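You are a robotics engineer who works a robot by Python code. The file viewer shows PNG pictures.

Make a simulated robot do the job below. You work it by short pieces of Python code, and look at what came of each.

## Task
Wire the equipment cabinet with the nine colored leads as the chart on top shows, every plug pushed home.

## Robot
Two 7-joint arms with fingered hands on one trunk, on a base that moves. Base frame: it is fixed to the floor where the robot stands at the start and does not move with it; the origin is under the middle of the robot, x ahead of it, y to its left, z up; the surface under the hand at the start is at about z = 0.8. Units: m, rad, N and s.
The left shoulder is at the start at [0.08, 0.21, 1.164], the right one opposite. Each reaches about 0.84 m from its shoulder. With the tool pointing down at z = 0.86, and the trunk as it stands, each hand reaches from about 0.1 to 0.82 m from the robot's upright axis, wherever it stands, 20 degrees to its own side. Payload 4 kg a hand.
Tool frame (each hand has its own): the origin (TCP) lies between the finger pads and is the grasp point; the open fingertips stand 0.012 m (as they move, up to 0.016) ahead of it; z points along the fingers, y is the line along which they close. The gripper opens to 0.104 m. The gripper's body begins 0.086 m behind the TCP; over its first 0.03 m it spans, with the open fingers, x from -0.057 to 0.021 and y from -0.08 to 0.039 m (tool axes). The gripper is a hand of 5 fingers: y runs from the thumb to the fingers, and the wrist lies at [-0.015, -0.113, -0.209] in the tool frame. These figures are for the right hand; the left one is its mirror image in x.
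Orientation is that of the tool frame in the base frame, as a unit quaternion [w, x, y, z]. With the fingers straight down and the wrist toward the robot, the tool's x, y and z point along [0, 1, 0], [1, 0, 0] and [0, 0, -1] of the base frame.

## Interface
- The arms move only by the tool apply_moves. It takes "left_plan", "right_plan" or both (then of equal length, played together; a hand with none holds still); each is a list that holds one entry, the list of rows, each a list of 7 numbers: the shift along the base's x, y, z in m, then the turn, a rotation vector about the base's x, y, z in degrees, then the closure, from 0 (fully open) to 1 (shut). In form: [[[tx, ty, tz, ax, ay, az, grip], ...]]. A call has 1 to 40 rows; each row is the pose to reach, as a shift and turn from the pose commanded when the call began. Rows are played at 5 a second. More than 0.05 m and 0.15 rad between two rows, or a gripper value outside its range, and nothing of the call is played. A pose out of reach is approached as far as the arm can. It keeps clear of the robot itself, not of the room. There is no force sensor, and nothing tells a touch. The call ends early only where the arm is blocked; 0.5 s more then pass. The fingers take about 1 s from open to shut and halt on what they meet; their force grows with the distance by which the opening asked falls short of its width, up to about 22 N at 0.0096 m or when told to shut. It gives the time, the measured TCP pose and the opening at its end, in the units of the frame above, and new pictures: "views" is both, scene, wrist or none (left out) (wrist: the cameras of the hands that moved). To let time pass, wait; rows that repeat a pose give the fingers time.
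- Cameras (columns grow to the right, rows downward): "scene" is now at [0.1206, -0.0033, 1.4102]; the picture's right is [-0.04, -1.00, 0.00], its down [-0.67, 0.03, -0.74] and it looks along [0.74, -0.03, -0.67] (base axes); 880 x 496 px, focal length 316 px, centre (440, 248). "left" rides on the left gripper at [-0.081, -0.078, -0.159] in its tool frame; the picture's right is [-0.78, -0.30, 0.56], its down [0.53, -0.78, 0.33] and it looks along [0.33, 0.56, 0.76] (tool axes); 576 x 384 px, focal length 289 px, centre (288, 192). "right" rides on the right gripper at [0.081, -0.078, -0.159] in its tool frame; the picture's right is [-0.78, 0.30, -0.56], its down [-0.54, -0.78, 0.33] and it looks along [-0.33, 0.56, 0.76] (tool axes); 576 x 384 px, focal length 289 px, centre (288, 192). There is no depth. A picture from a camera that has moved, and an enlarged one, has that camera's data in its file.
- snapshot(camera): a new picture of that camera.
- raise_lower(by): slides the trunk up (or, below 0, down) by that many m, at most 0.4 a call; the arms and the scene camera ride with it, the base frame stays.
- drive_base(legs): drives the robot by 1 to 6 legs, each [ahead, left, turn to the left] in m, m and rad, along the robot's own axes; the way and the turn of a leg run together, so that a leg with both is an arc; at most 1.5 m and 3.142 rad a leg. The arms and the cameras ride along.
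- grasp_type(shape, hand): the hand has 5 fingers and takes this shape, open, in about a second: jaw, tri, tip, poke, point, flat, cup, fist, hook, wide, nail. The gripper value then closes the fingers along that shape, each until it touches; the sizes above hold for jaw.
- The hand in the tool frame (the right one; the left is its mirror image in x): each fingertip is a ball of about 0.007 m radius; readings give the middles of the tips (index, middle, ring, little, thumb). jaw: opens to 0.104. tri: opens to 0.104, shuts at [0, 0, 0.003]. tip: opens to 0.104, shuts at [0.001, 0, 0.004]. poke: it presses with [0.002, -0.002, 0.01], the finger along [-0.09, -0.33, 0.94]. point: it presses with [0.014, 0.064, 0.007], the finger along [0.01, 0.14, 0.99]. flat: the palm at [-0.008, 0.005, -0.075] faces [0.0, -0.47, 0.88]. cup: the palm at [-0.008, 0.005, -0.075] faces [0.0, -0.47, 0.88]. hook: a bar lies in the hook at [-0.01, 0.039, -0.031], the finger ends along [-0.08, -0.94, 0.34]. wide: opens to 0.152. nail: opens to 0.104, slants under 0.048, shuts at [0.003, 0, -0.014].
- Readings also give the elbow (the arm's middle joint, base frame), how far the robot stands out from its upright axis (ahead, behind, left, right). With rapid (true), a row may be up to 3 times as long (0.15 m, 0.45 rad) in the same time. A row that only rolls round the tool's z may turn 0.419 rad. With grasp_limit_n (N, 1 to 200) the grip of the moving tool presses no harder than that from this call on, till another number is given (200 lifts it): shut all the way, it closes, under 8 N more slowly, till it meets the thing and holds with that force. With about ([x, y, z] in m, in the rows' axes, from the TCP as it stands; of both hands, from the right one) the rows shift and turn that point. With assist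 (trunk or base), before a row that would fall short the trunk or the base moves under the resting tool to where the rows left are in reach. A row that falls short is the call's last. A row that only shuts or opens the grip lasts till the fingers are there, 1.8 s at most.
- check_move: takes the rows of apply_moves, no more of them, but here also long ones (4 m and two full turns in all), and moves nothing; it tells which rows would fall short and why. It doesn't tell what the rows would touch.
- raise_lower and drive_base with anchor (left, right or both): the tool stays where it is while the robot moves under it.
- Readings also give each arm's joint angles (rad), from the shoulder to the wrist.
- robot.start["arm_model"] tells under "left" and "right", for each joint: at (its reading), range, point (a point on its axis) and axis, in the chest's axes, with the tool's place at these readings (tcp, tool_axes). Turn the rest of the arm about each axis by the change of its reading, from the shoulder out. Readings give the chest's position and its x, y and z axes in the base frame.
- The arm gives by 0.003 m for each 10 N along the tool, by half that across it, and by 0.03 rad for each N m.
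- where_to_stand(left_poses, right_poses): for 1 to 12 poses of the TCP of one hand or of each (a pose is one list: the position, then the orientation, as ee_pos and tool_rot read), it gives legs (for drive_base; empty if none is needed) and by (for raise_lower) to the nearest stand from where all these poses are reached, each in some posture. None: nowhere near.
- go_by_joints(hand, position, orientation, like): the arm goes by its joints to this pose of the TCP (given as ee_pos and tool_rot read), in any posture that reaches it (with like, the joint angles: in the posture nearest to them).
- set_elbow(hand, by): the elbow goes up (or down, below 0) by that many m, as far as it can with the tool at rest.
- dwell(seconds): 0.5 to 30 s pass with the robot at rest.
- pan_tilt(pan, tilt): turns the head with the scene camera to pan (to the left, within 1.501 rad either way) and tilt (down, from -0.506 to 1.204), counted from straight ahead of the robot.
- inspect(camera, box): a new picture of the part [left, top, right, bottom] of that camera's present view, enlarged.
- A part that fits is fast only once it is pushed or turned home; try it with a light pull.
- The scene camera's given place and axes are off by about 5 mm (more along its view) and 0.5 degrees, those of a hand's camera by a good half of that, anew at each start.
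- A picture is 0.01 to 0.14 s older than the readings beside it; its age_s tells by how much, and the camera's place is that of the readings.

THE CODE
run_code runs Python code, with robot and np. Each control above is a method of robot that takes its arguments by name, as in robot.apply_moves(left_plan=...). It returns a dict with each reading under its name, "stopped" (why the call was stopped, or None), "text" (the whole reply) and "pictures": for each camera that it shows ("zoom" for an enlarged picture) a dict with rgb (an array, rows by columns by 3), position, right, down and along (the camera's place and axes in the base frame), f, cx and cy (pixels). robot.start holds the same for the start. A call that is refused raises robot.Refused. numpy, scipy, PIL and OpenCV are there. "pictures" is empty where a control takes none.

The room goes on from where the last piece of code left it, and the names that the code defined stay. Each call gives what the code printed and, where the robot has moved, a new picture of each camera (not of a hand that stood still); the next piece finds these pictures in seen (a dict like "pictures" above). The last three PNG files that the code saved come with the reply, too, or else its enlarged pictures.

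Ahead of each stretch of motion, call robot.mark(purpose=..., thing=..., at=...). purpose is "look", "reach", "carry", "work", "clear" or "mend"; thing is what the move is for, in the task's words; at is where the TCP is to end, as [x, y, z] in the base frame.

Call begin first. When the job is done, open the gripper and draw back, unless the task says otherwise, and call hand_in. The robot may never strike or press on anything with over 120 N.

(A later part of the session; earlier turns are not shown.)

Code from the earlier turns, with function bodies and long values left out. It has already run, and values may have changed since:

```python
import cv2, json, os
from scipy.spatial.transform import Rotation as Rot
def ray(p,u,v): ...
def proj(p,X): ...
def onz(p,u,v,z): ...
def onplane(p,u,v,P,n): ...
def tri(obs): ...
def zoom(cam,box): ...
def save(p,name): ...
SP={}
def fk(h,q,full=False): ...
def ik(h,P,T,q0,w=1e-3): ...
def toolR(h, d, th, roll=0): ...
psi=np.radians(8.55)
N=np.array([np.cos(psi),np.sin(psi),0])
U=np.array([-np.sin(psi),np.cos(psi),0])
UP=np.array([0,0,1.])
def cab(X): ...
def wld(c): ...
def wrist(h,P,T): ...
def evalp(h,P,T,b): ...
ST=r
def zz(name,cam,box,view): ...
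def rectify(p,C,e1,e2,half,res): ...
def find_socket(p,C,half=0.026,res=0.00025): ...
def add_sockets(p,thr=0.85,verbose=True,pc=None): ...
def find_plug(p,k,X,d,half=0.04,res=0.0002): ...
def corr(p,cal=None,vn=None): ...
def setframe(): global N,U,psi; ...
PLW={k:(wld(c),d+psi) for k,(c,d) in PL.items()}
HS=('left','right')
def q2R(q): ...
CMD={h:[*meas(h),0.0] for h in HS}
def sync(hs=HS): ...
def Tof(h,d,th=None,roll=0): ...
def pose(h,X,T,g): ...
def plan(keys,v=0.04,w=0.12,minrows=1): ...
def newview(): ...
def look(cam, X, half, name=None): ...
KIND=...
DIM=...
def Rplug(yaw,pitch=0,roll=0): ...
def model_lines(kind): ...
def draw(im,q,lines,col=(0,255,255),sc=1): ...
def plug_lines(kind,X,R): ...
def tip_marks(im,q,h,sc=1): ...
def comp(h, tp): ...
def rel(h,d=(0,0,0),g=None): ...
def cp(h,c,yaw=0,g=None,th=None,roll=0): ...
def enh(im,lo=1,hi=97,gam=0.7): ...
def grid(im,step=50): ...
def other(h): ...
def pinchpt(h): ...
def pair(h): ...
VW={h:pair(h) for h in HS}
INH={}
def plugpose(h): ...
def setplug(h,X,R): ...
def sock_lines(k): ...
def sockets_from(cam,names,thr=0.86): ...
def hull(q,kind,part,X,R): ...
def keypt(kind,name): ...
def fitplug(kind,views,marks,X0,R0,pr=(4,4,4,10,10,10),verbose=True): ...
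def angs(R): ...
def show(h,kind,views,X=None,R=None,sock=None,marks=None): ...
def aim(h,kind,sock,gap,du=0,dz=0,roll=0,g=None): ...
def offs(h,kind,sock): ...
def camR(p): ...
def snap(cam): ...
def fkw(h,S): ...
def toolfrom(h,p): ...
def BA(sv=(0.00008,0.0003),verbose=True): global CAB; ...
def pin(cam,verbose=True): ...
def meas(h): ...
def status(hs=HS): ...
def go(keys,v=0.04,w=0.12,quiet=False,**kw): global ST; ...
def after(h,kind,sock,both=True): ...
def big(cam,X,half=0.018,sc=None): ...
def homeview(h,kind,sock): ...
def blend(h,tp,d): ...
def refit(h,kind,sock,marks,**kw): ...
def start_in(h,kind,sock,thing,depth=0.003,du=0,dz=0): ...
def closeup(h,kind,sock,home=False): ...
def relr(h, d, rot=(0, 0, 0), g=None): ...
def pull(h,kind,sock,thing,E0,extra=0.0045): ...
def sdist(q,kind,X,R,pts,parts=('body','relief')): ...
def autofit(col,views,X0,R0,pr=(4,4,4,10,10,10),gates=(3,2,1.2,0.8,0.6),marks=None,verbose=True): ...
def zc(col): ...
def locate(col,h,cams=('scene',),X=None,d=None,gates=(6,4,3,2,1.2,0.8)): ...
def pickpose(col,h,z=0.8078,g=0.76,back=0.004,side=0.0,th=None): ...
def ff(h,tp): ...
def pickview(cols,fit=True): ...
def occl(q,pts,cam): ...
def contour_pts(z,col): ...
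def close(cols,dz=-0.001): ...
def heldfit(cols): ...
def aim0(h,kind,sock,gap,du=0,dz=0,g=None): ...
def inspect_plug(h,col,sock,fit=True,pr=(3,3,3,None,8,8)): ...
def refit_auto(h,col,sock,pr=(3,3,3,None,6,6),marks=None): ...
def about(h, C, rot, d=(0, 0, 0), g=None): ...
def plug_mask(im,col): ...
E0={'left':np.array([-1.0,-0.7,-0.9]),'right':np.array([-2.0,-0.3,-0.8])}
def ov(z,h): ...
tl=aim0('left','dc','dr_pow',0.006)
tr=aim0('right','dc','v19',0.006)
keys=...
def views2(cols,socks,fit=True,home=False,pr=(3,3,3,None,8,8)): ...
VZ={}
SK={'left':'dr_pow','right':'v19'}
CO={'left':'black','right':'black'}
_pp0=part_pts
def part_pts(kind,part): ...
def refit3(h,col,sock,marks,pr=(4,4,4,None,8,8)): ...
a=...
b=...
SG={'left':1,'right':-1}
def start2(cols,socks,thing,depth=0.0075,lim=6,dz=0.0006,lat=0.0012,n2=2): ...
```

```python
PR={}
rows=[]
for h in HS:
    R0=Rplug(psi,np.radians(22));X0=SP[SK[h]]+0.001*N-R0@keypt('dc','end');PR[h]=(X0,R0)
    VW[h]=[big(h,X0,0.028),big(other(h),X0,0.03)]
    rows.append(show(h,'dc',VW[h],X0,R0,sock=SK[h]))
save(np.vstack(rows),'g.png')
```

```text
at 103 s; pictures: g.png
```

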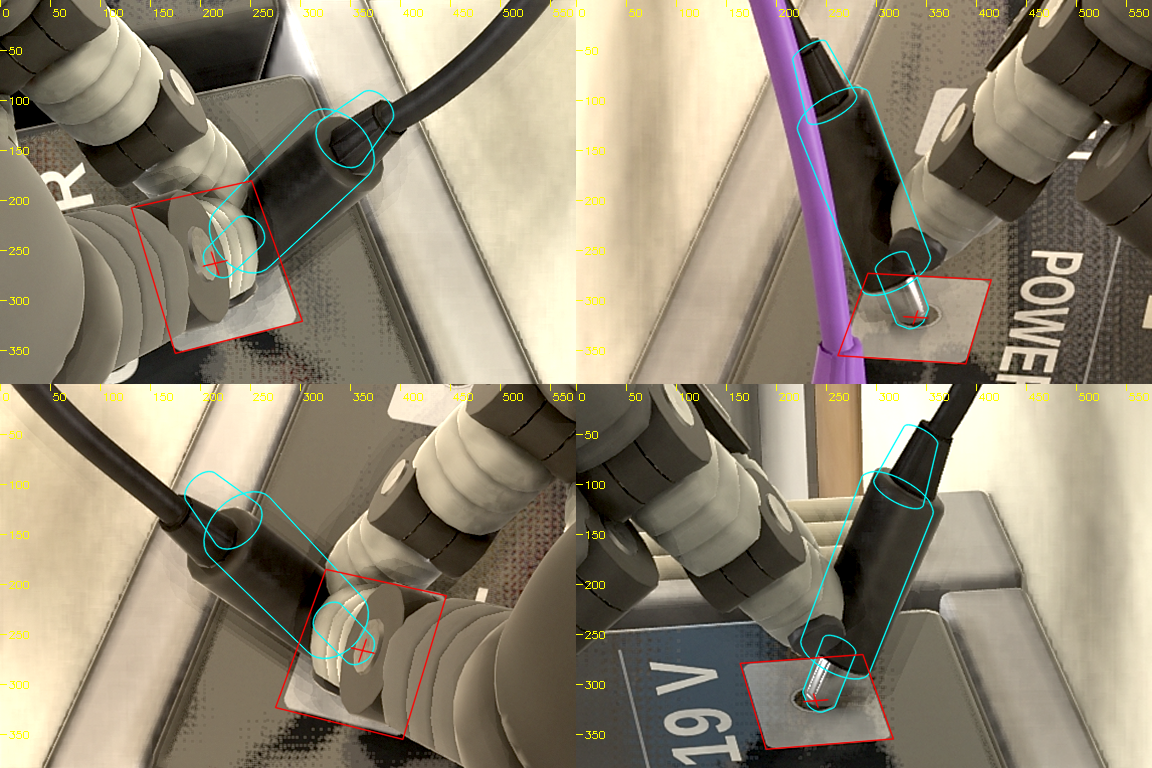

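```python
MK={'left':[{'rear':(396,118),'body':[(290,148),(325,115),(330,222),(380,180)]},{'rear':(236,47),'body':[(298,110),(312,165),(295,294)],'tip':[(346,300),(333,322)]}],
'right':[{'rear':(174,132),'body':[(265,140),(305,185),(215,210),(270,252)]},{'rear':(360,48),'body':[(280,120),(262,185),(352,125),(310,255)],'tip':[(236,290),(243,322)]}]}
rows=[]
for h in HS:
    X,R=fitplug('dc',VW[h],MK[h],*PR[h],pr=(4,4,4,0.1,10,10));PR[h]=(X,R);print(h,cab(X),cab(X+R@keypt('dc','end')-SP[SK[h]])*1e3,angs(R))
    rows.append(show(h,'dc',VW[h],X,R,sock=SK[h],marks=MK[h]))
save(np.vstack(rows),'g.png')
```

```text
fit [-0.36  0.83 -0.82  0.   -0.36 -2.29] rms 1.76 sd [0.28 0.28 0.21 0.1  0.99 1.16]
left [ 0.8653 -0.2572  0.8334] [ 0.9034 -0.0831 -0.77  ] [-2.5 22.3  0.9]
fit [ 0.1  -2.14 -1.72 -0.   -3.34  3.93] rms 2.39 sd [0.3  0.25 0.19 0.1  0.68 1.24]
right [ 0.8661 -0.4957  0.8327] [ 1.1509 -0.5657 -0.3525] [ 4.3 25.3 -1.7]
at 103 s; pictures: g.png
```

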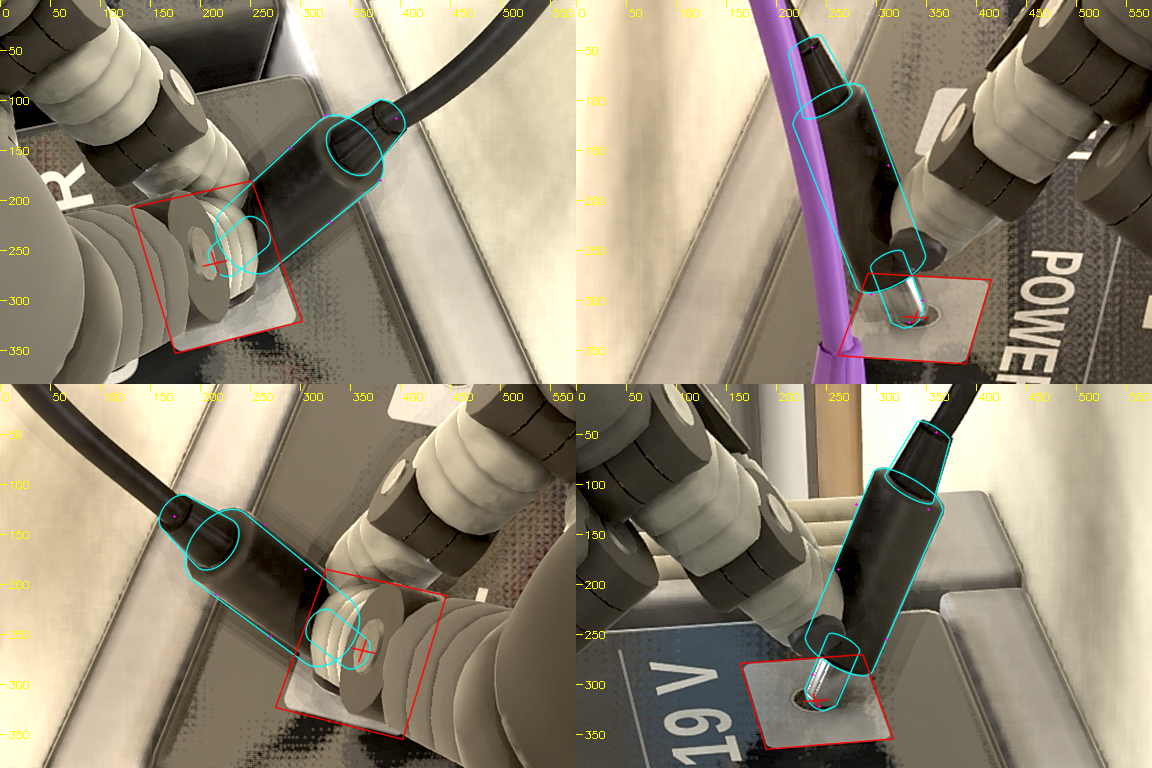

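```python
TP={}
for h in HS:
    X,R=PR[h];Y=X-0.005*R[:,0]-0.0002*R[:,2];TP[h]=ff(h,pose(h,Y,Tof(h,psi+np.radians(angs(R)[0]),62),0.76))
robot.mark(purpose='mend',thing='black lead',at=TP['left'][0].tolist())
go([dict({h:rel(h,(-0.001,0,0.001),0.76) for h in HS},n=3),dict(TP,n=4)]);
for h in HS: pin(h,False)
rows=[]
for h in HS:
    X,R=PR[h];VW[h]=[big(h,X,0.026),big(other(h),X,0.03)];print(h,(R.T@(X-pinchpt(h))*1e3).round(1))
    rows.append(show(h,'dc',VW[h],X,R,sock=SK[h]))
save(np.vstack(rows),'g.png')
```

```text
left pinch [ 0.8604 -0.2567  0.8324] err mm [-1.1 -0.5 -0. ] deg [ 0.1  0.1 -0.2] w 0.0222 idx [-0.5 18.7  3.8] th [  0.1 -21.4   2.9]
right pinch [ 0.8622 -0.4953  0.8303] err mm [-2.3 -0.5 -1.4] deg [ 0.   0.3 -0.3] w 0.025 idx [ 0.1 19.7  3.3] th [  0.8 -21.    2.5]
left [ 4.9 -0.2 -0.2]
right [ 4.4 -0.4  1.1]
at 107 s; pictures: scene, right, left, g.png
```

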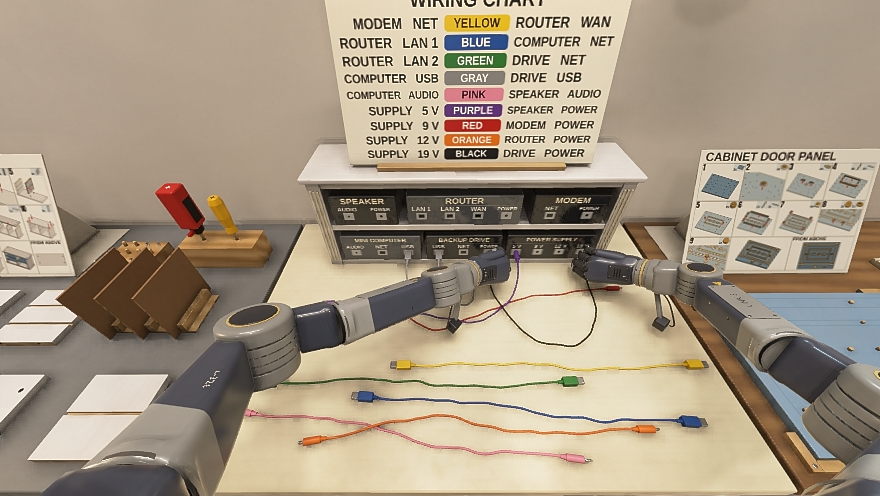

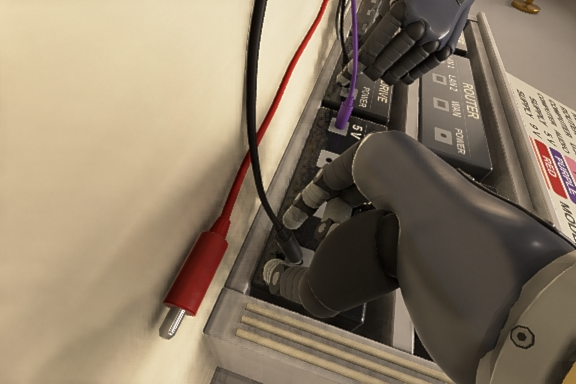

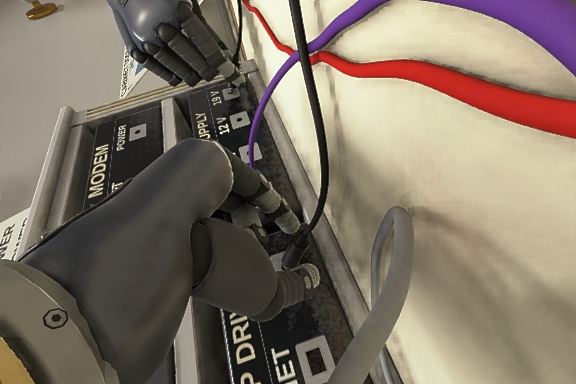

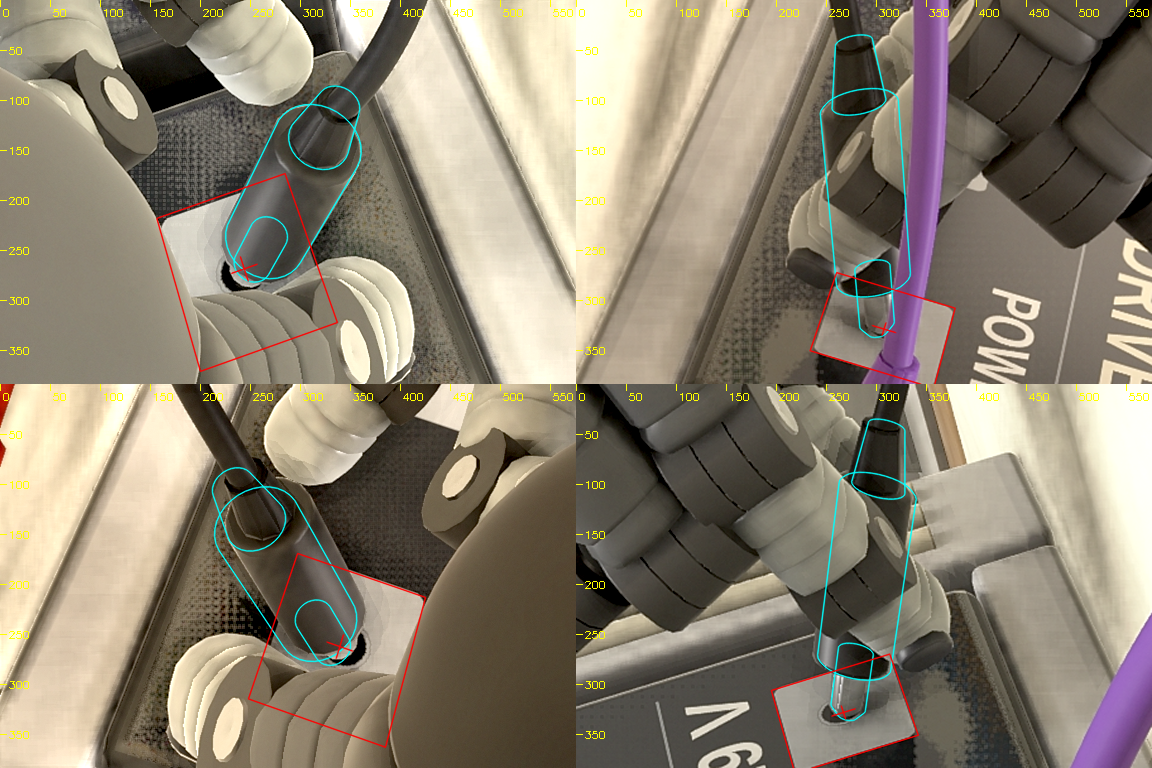

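```python
dz={'left':-0.0004,'right':0.0015}
go([{h:rel(h,(0,0,dz[h]),0.82) for h in HS},{h:rel(h,(0,0,dz[h]),1.0) for h in HS}],grasp_limit_n=10,quiet=True)
for h in HS:
    pin(h);R=PR[h][1];setplug(h,pinchpt(h)+R@np.array([0.0047,0,0.0005]),R)
views2(CO,SK,fit=False)
```

```text
pin left40 2 [ 0.4 -0.1  0.3  0.   1.6  0.5] rms 0.22
pin right40 3 [-0.7  0.9  0.2 -1.  -2.2  0.3] rms 0.48
left pinch [ 0.8604 -0.2567  0.8321] err mm [-1.1 -0.5  0.1] deg [ 0.2  0.1 -0.1] w 0.0094 idx [-1.2 10.   3.2] th [ -0.2 -12.1   1.8]
left end-socket mm [0.2 0.2 0.2] angles [-2.5 22.3  0.9]
right pinch [ 0.862  -0.4949  0.8319] err mm [-2.5 -0.1 -1.2] deg [ 0.   0.4 -0.4] w 0.01 idx [ 0.9 10.4  3.9] th [  0.9 -11.5   1.7]
right end-socket mm [1.1 0.6 1.3] angles [ 4.3 25.3 -1.7]
clock 108.7
at 109 s; pictures: scene, right, left, g.png
```

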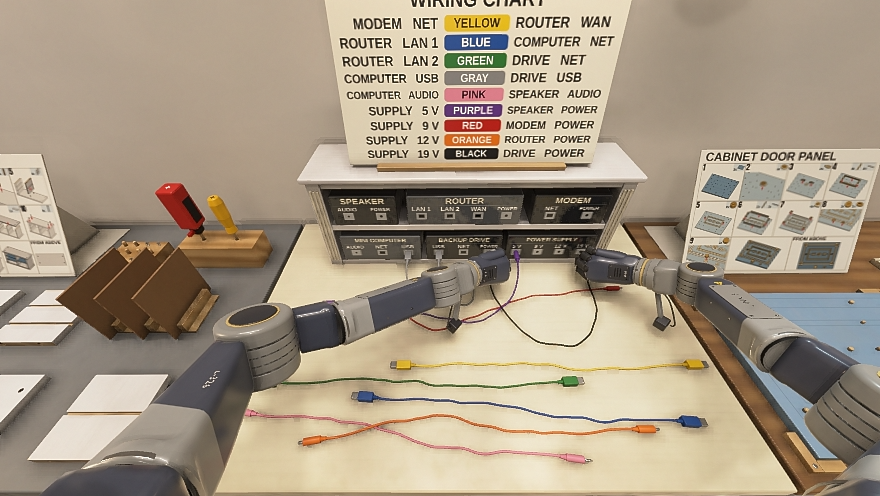

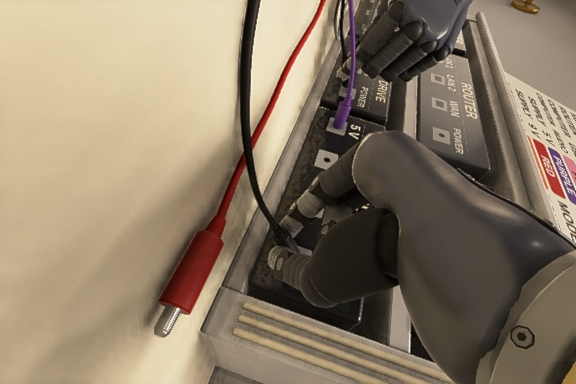

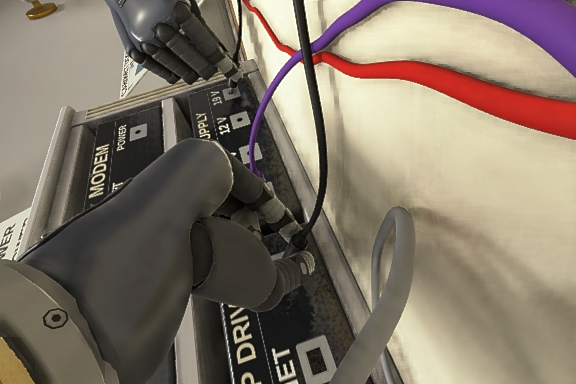

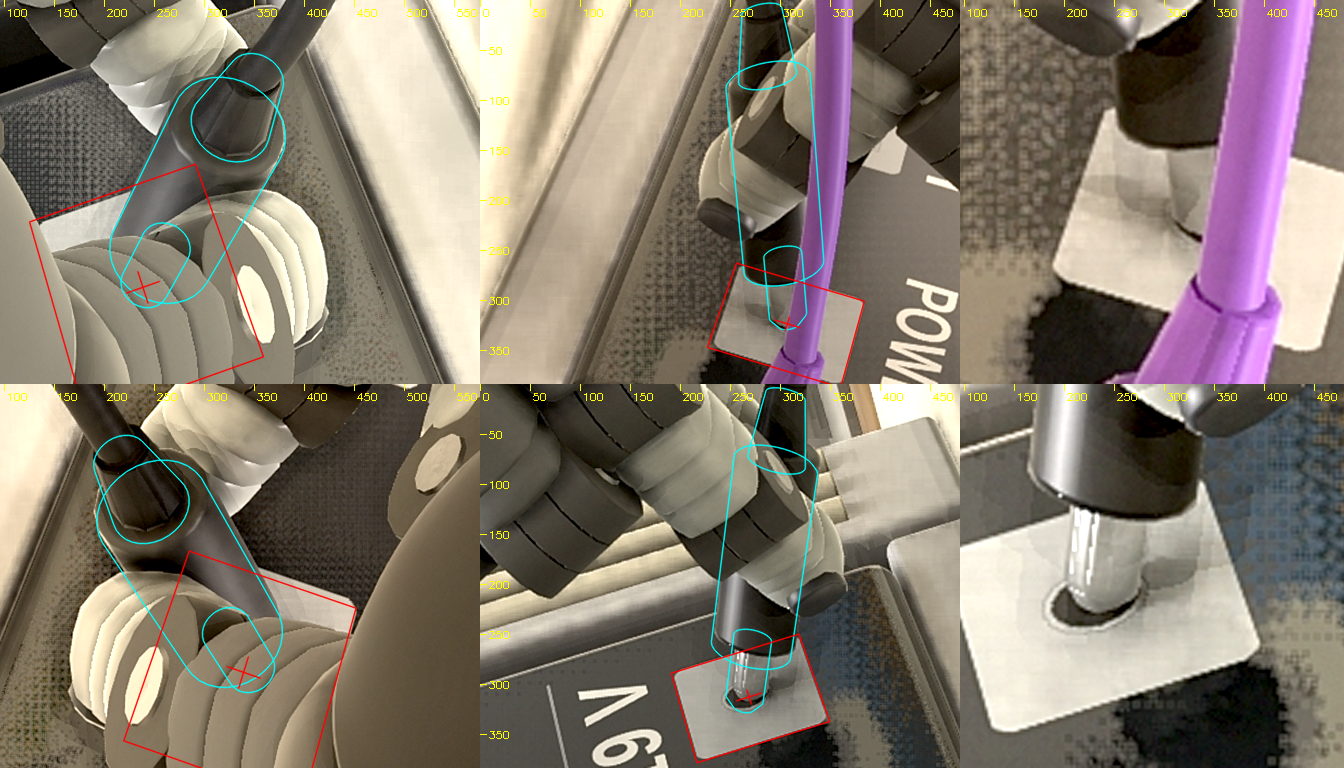

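```python
def aimr(h,kind,sock,gap,du=0,dz=0,g=None):
    # round plugs: keep the hand's closing line level, only yaw and pitch are corrected
    D=DIM[kind];x,Rh=INH[h];a=Rh[:,0];Pm,Tm=meas(h)
    T0=Tof(h,psi);T=Rot.align_vectors([N,T0[:,1]],[a,[0,1,0]],weights=[1e4,1])[0].as_matrix()
    X=SP[sock]-N*(D['L']/2+D['tl']+gap)+du*U+dz*UP
    return (X-T@x-wld(E0[h]*1e-3),T,g)
for h in HS: E0[h]=cab(meas(h)[0]-CMD[h][0])*1e3
k=dict({h:aimr(h,'dc',SK[h],0.003) for h in HS},n=5)
robot.mark(purpose='mend',thing='black lead',at=k['left'][0].tolist())
go([k],quiet=True);views2(CO,SK,fit=False)
```

```text
left pinch [ 0.8558 -0.2588  0.8418] err mm [-0.2 -1.3 -0.5] deg [ 0.1  0.  -0.1] w 0.0094 idx [-1.2 10.   3.2] th [  0.9 -10.8   1.4]
left end-socket mm [-2.2 -0.8 -0.6] angles [-0.1 -0.   0.9]
right pinch [ 0.8554 -0.4949  0.8433] err mm [-2.  -1.4 -0.4] deg [-0.3  0.2  0.1] w 0.0103 idx [ 0.9 10.4  3.9] th [  0.9 -11.5   1.7]
right end-socket mm [-2.5 -1.3  0.8] angles [ 0.1 -0.2 -1.9]
clock 110.4
at 110 s; pictures: scene, right, left, g.png
```

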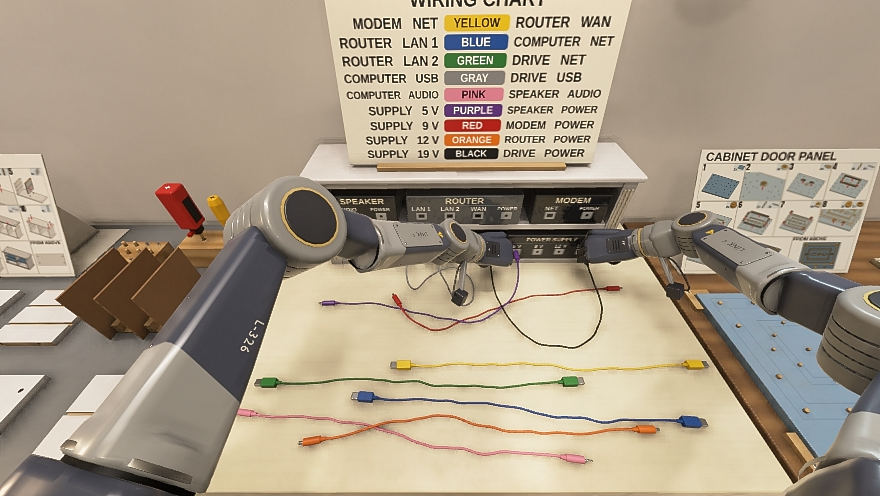

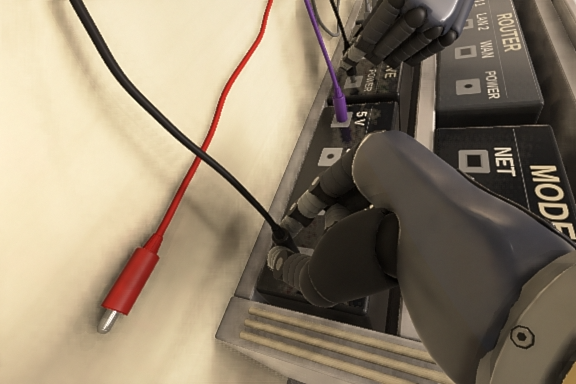

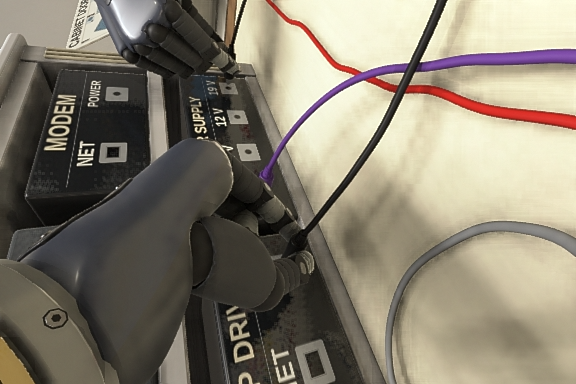

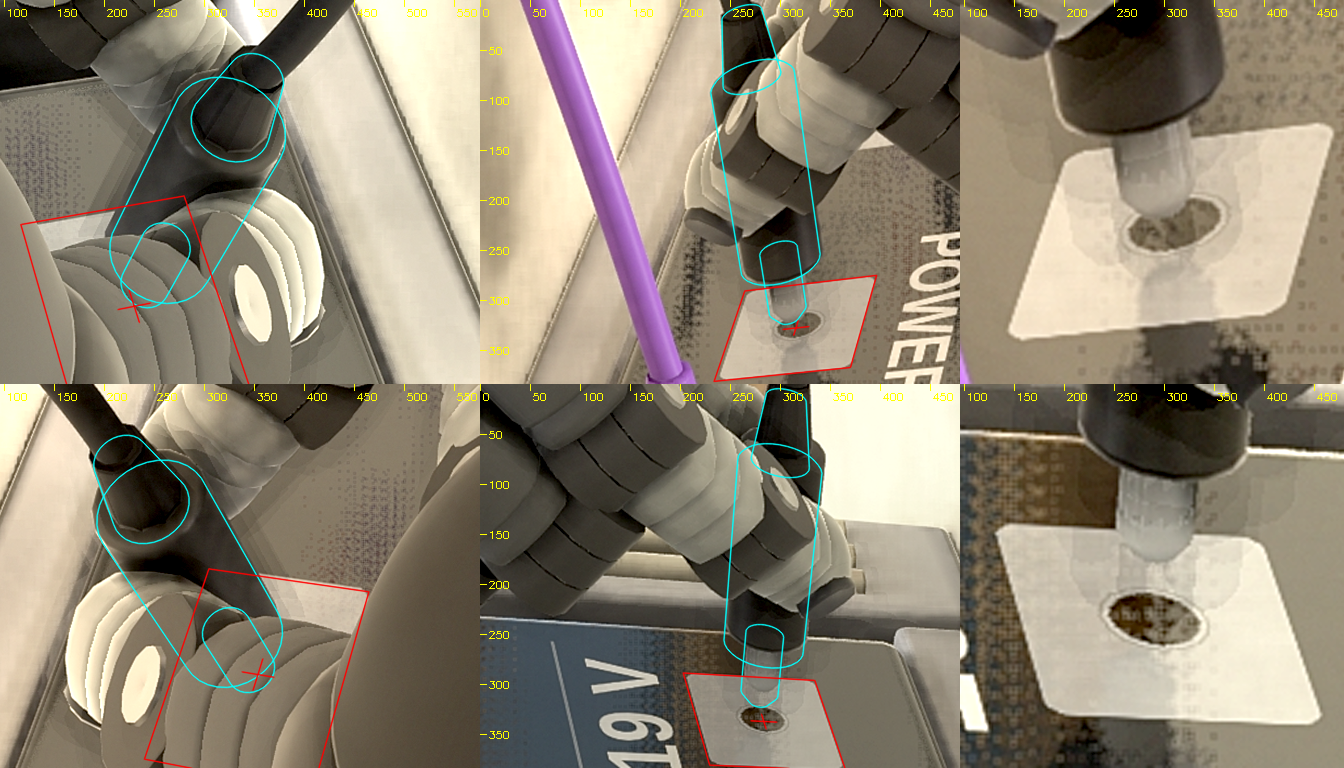

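```python
a=refit3('left','black','dr_pow',[{'body':[(274,97),(221,195),(381,140),(358,185)],'rear':(354,70)},{'body':[(233,95)]},{'body':[(188,80),(358,50),(286,130)],'tip':[(252,165),(328,155),(296,217)]}])
b=refit3('right','black','v19',[{'body':[(192,121),(221,181),(301,86),(366,201)],'rear':(209,63)},{'body':[(345,76)]},{'body':[(219,41),(386,46),(301,95)],'tip':[(254,121),(332,121),(291,178)]}])
save(np.vstack([a,b]),'g.png')
```

```text
fit [-0.59 -0.3   0.3   0.   -1.03 -0.02] rms 0.42 sd [0.31 0.23 0.14 0.1  0.47 0.99]
left end-socket mm [-2.8 -1.1  0.1] angles [-0.1  1.   0.9]
in hand [ 4.1 -0.3  0.8]
fit [-3.02  0.67  0.18  0.    0.68  1.76] rms 0.94 sd [0.3  0.25 0.18 0.1  0.57 1.1 ]
right end-socket mm [-5.6  0.1  0.6] angles [ 1.9 -0.9 -1.9]
in hand [1.7 0.7 0.7]
at 110 s; pictures: g.png
```

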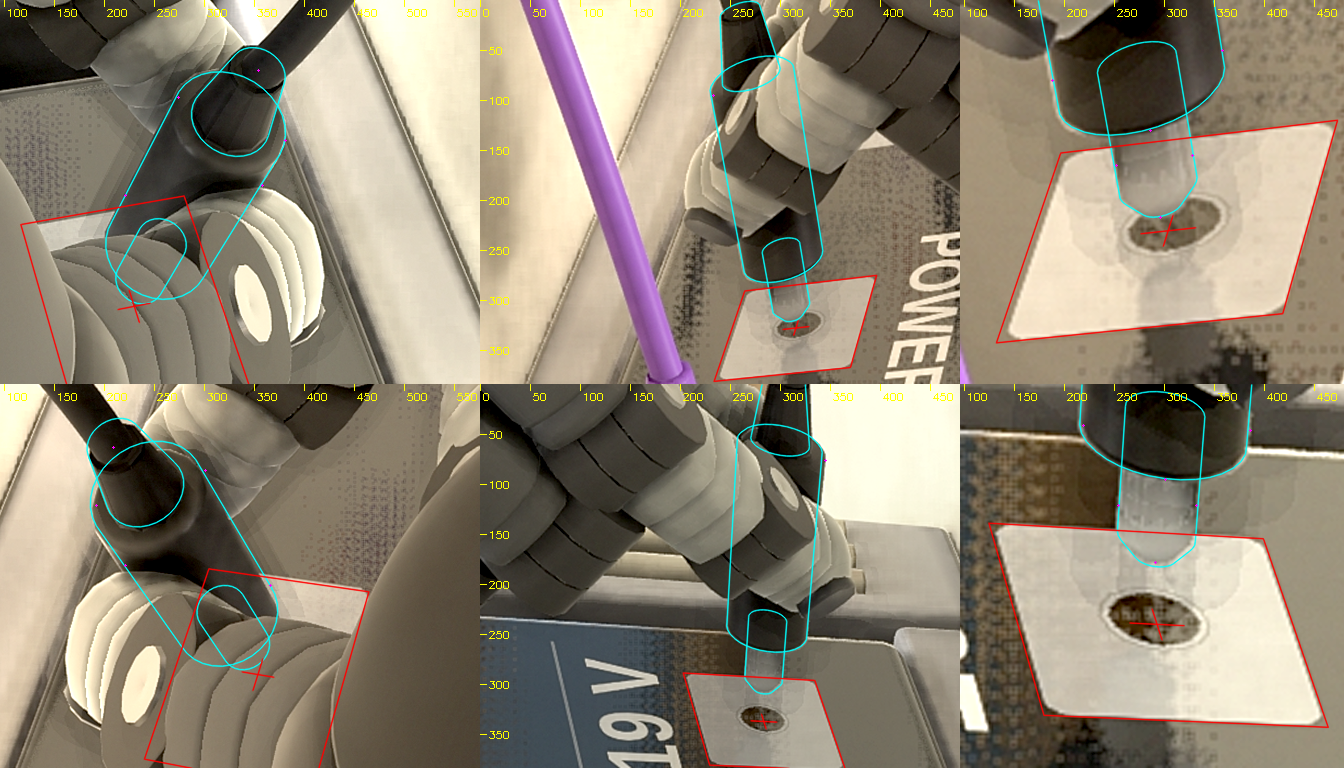

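```python
def start2(cols,socks,thing,depth=0.006,lim=200,dz=0.0004,lat=0.0012,n2=2,du=None):
    du=du or {}
    for h in cols: E0[h]=cab(meas(h)[0]-CMD[h][0])*1e3
    A=lambda h,c,gap,l: aim(h,KIND[c],socks[h],gap,SG[h]*l+du.get(h,0),dz,roll=0 if 'h' in DIM[KIND[c]] else angs(plugpose(h)[1])[2])
    keys=[dict({h:A(h,c,0.0015,0) for h,c in cols.items()},n=2),dict({h:A(h,c,-0.0015,lat*0.15) for h,c in cols.items()},n=1),dict({h:A(h,c,-depth,lat) for h,c in cols.items()},n=n2)]
    robot.mark(purpose='work',thing=thing,at=keys[-1][list(cols)[0]][0].tolist())
    go(keys,quiet=True,grasp_limit_n=lim)
start2(CO,SK,'black lead');views2(CO,SK,fit=False)
```

```text
left pinch [ 0.8611 -0.2576  0.8425] err mm [-3.6 -2.3 -0.5] deg [0.2 0.2 0.1] w 0.0075 idx [-1.   8.4  3.9] th [ -0.9 -10.6   1.2]
left end-socket mm [2.6 0.3 0.2] angles [ 0.2 -0.2  1. ]
right pinch [ 0.8636 -0.4936  0.8424] err mm [-5.4  0.4 -0.6] deg [-0.1  0.4  0.5] w 0.0077 idx [0.8 9.8 3.7] th [  1.3 -10.9   2. ]
right end-socket mm [2.6 0.8 0.1] angles [ 0.4 -0.2 -1.7]
clock 111.9
at 112 s; pictures: scene, right, left, g.png
```

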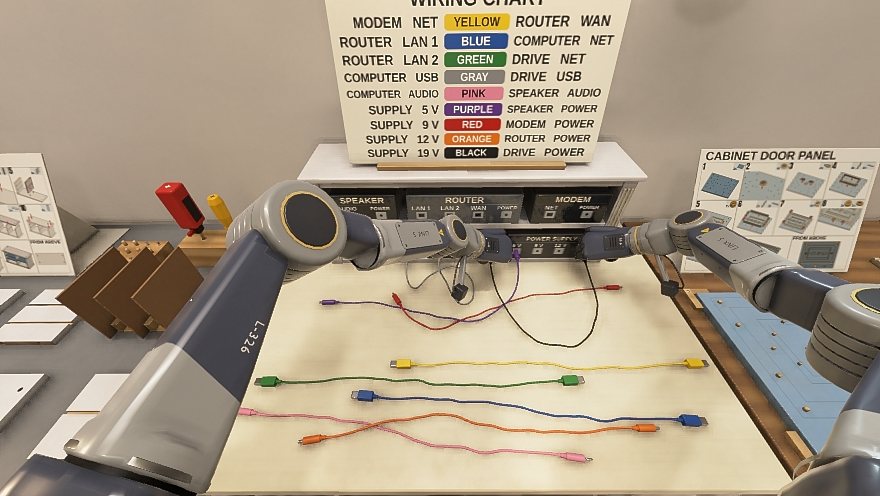

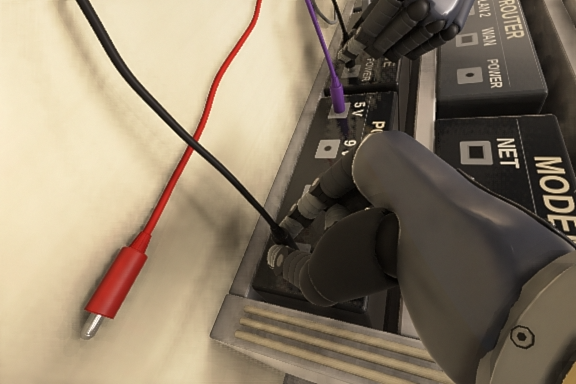

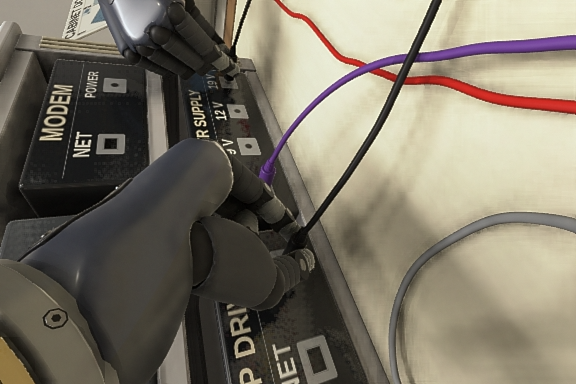

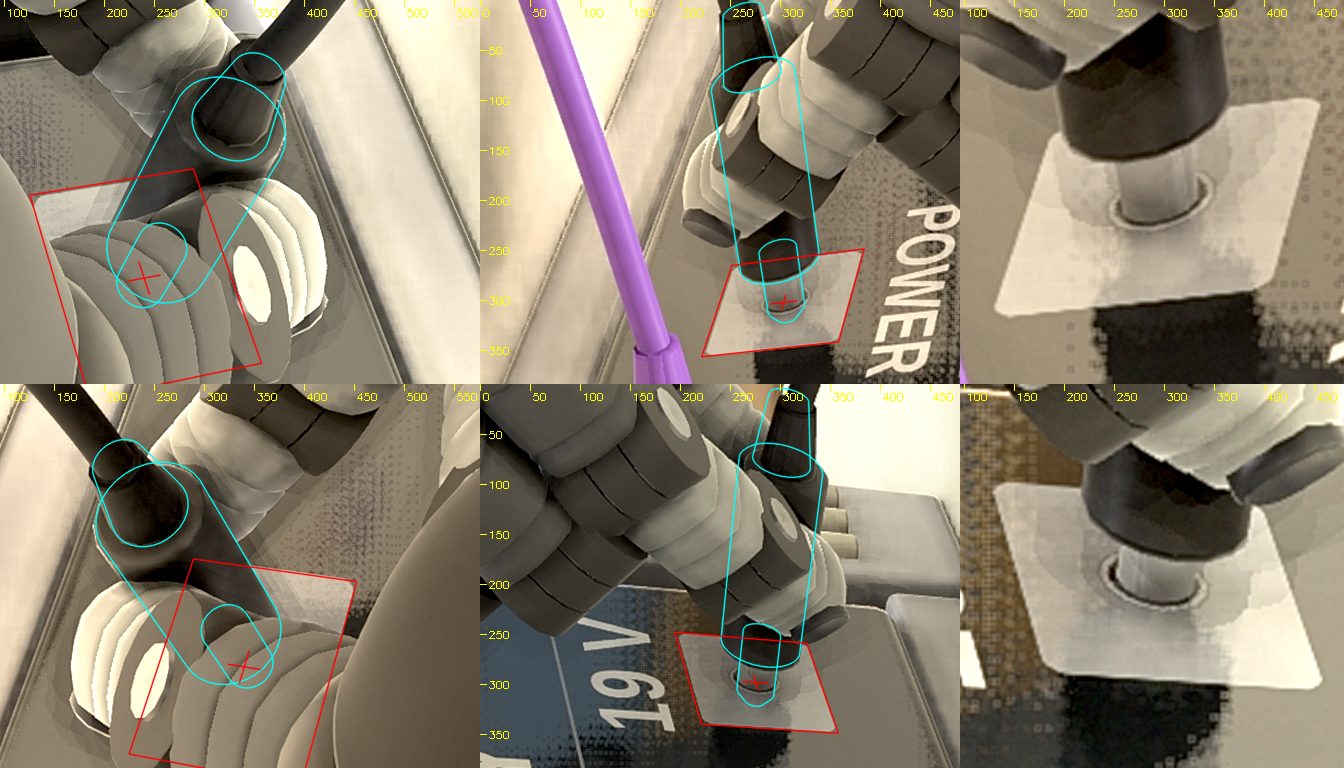

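```python
keys=[{'left':rel('left',(0.003,0.0014,0.0002)),'right':rel('right',(0.003,-0.0008,0.0002)),'n':1},{'left':rel('left',(0.012,0.003,0.0002)),'right':rel('right',(0.012,-0.0024,0.0002)),'n':3}]
robot.mark(purpose='work',thing='black lead',at=keys[-1]['left'][0].tolist())
go(keys,quiet=True);views2(CO,SK,fit=False,home=True)
```

```text
left pinch [ 0.8691 -0.2576  0.8417] err mm [-7.6 -5.3 -1.5] deg [ 0.1  0.5 -0.3] w 0.0075 idx [-0.9 10.6  4. ] th [-1.8 -9.5  1.4]
left end-socket mm [10.6  0.1 -0.7] angles [-0.1 -0.4  0.9]
right pinch [ 0.871  -0.4942  0.8424] err mm [-10.    2.1  -0.8] deg [0.1 0.8 0.8] w 0.0074 idx [0.8 9.8 3.7] th [  2.3 -11.2   2. ]
right end-socket mm [10.   0.3 -0.1] angles [ 0.7 -0.6 -1.5]
clock 113.1
at 113 s; pictures: scene, right, left, g.png
```

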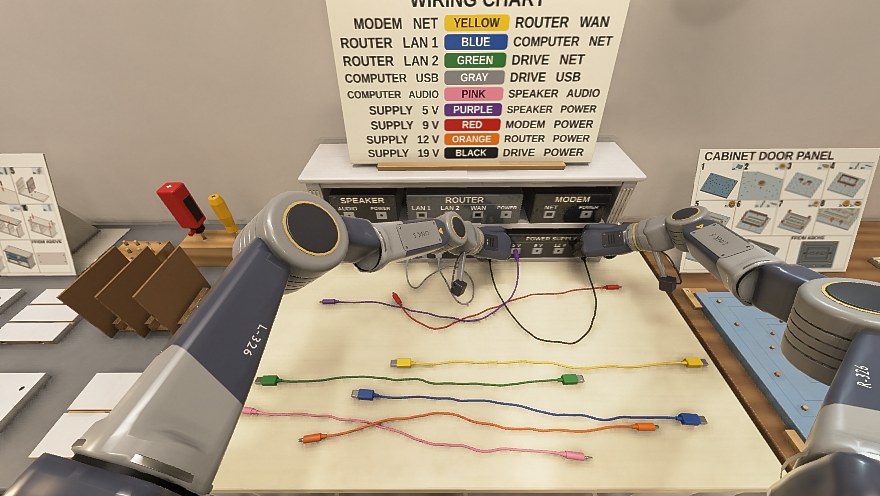

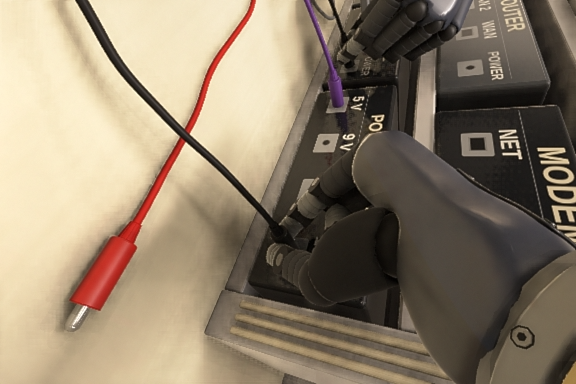

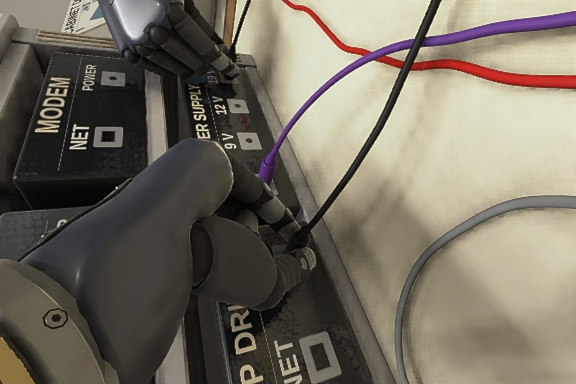

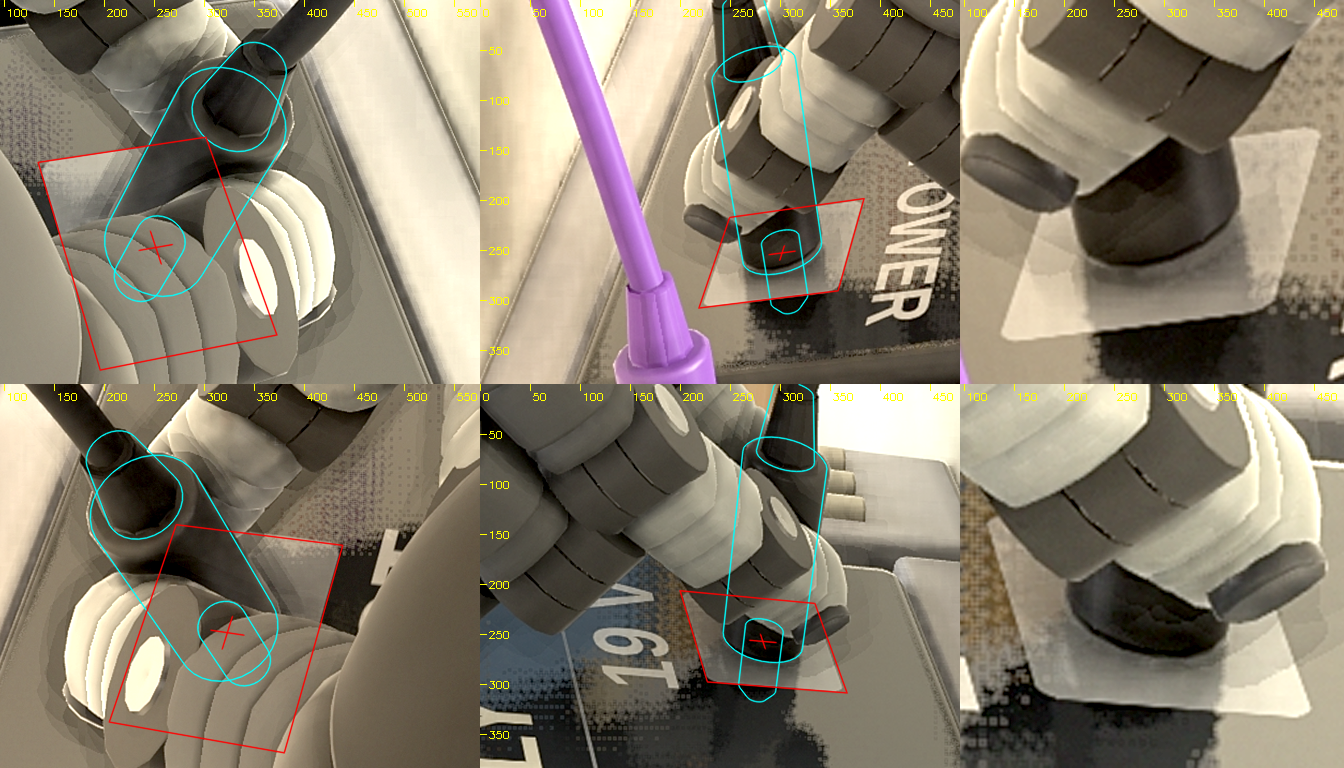

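```python
def front_cmp(hs,socks,kind='dc'):
    out=[]
    for h in hs:
        z=big(other(h),SP[socks[h]]-0.002*N,0.011);q=corr(z);im=enh(z['rgb']);X=SP[socks[h]]+0.0003*UP-DIM[kind]['L']/2*N
        v=hull(q,kind,'body',X,Rplug(psi))[0]
        for p_ in v: cv2.circle(im,(int(round(p_[0])),int(round(p_[1]))),1,(0,255,255),-1)
        draw(im,q,sock_lines(socks[h])[:1],(255,0,0));out.append(im[:,96:480])
    return np.hstack(out)
a=front_cmp(HS,SK)
keys=[{'left':rel('left',(0.002,0.0012,0.0006)),'right':rel('right',(0.002,-0.0006,0.0002)),'n':1}]
go(keys,quiet=True)
for h in HS: pin(h,False)
status();b=front_cmp(HS,SK);save(np.vstack([a,b]),'g.png')
```

```text
left pinch [ 0.8693 -0.2565  0.8424] err mm [-9.4 -5.4 -1.4] deg [ 0.1  0.6 -0.2] w 0.0076 idx [-0.9 10.6  4. ] th [ -1.1 -10.    2.7]
right pinch [ 0.8721 -0.4944  0.8426] err mm [-10.9   2.6  -0.7] deg [0.1 0.8 0.9] w 0.0073 idx [0.9 9.8 4.1] th [  2.8 -10.    1.9]
at 114 s; pictures: scene, g.png
```

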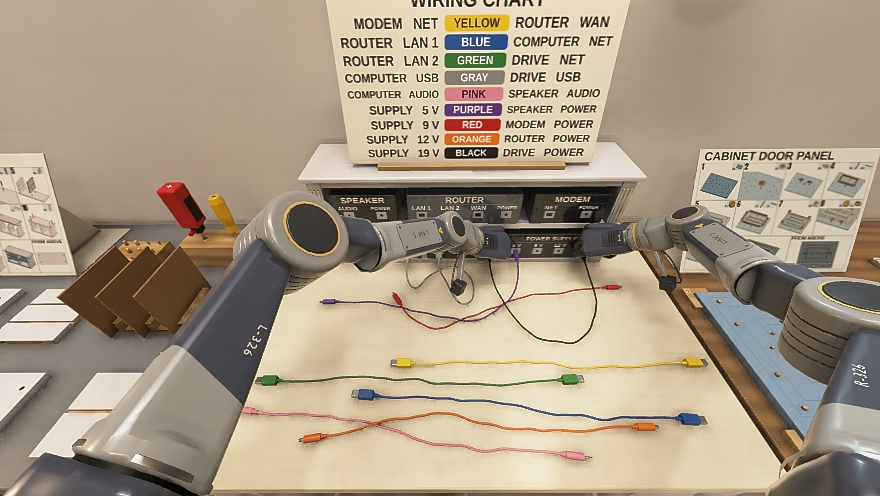

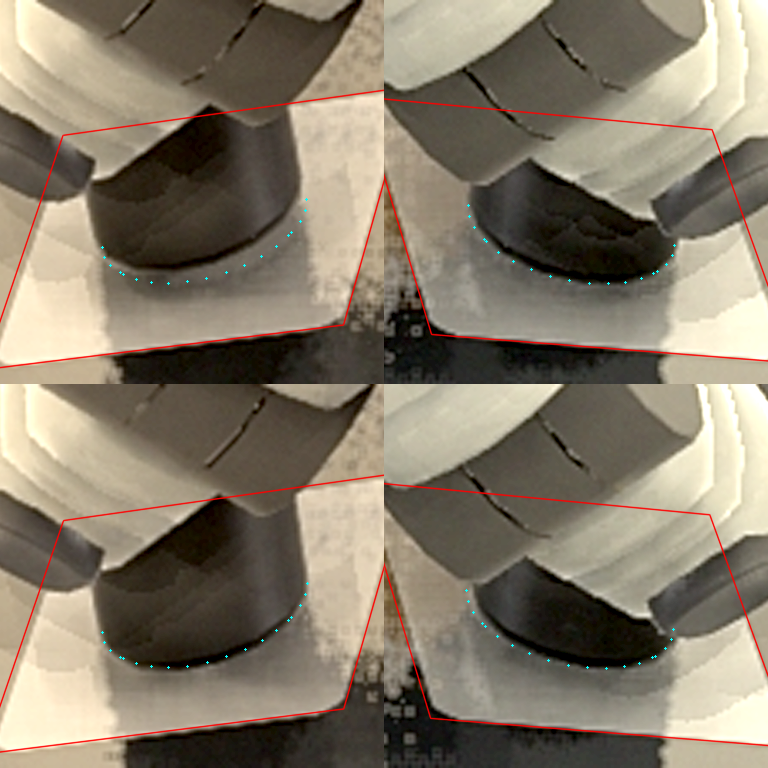

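```python
def pull2(hs,socks,thing,kind,extra=0.0045):
    k={'n':3}
    for h in hs:
        e=cab(meas(h)[0]-CMD[h][0])-E0[h]*1e-3;k[h]=rel(h,(e[0]-extra,e[1],0))
    robot.mark(purpose='work',thing=thing,at=k[hs[0]][0].tolist());go([k],quiet=True)
    for h in HS: pin(h,False)
    status(hs);save(front_cmp(hs,socks,kind),'g.png')
pull2(HS,SK,'black lead','dc')
```

```text
left pinch [ 0.8673 -0.2561  0.8425] err mm [ 2.3 -0.8 -1.4] deg [0.  0.  0.4] w 0.0071 idx [-0.9 10.6  4. ] th [ 1.1 -9.9  2.2]
right pinch [ 0.8693 -0.494   0.8425] err mm [-0.4 -1.  -0.9] deg [-0.3  0.2  0.2] w 0.0076 idx [0.5 8.7 4.1] th [  0.7 -11.7   1.6]
at 115 s; pictures: scene, g.png
```

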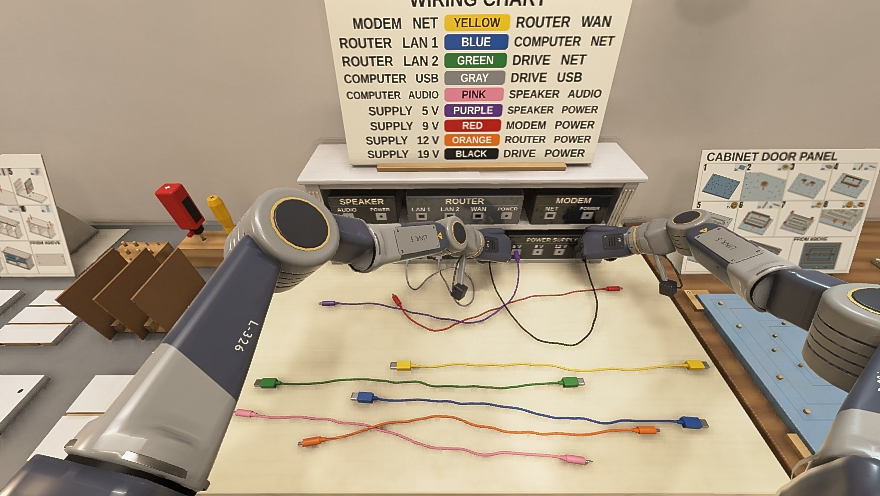

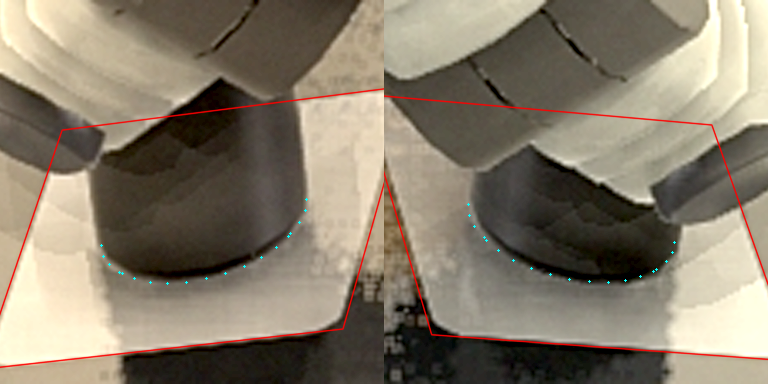

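```python
def base(dn,du):
    global ST
    old={h:meas(h) for h in HS};b0=np.array(ST['robot x, y, heading'])
    d=wld([dn,du,0])[:2];c,s=np.cos(b0[2]),np.sin(b0[2])
    ST=robot.drive_base(legs=[[float(c*d[0]+s*d[1]),float(-s*d[0]+c*d[1]),0.0]]);newview()
    if ST['stopped']: print('STOPPED',ST['text'])
    for h in HS:
        P,T=meas(h);P0,T0=old[h]
        b1=np.array(ST['robot x, y, heading']);Rz=Rot.from_rotvec([0,0,b1[2]-b0[2]]).as_matrix()
        CMD[h][0]=P-(P0-CMD[h][0]);CMD[h][1]=Rz@CMD[h][1]
    print('base',cab(np.r_[b1[:2],0]),np.degrees(b1[2]-psi).round(2))
robot.mark(purpose='clear',thing='black lead',at=cp('left',(0.78,-0.02,0.90))[0].tolist())
go([{h:rel(h,(0.0015,0,0),0.74) for h in HS}],quiet=True)
keys=[dict({h:rel(h,(-0.018,0,0.035),0.74) for h in HS},n=2),{'left':cp('left',(0.785,-0.05,0.905),18,0.76),'right':cp('right',(0.775,-0.43,0.915),-50,0.76)}]
go(keys,quiet=True)
robot.mark(purpose='reach',thing='red lead',at=wld([0.765,-0.035,0.81]).tolist())
base(0,-0.14);pin('scene')
q=corr(snap('scene'));print(proj(q,wld([0.765,-0.035,0.806])),proj(q,wld([0.795,-0.545,0.806])))
```

```text
base [ 0.1743 -0.2796  0.    ] 0.63
pin scene48 10 [0.2 0.  0.2 0.  0.4 0.6] rms 0.2
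[339.9567 298.4952] [553.132  288.2446]
at 123 s; pictures: scene, right, left, 1460_zoom.png, 1462_zoom.png, 1464_zoom.png
```

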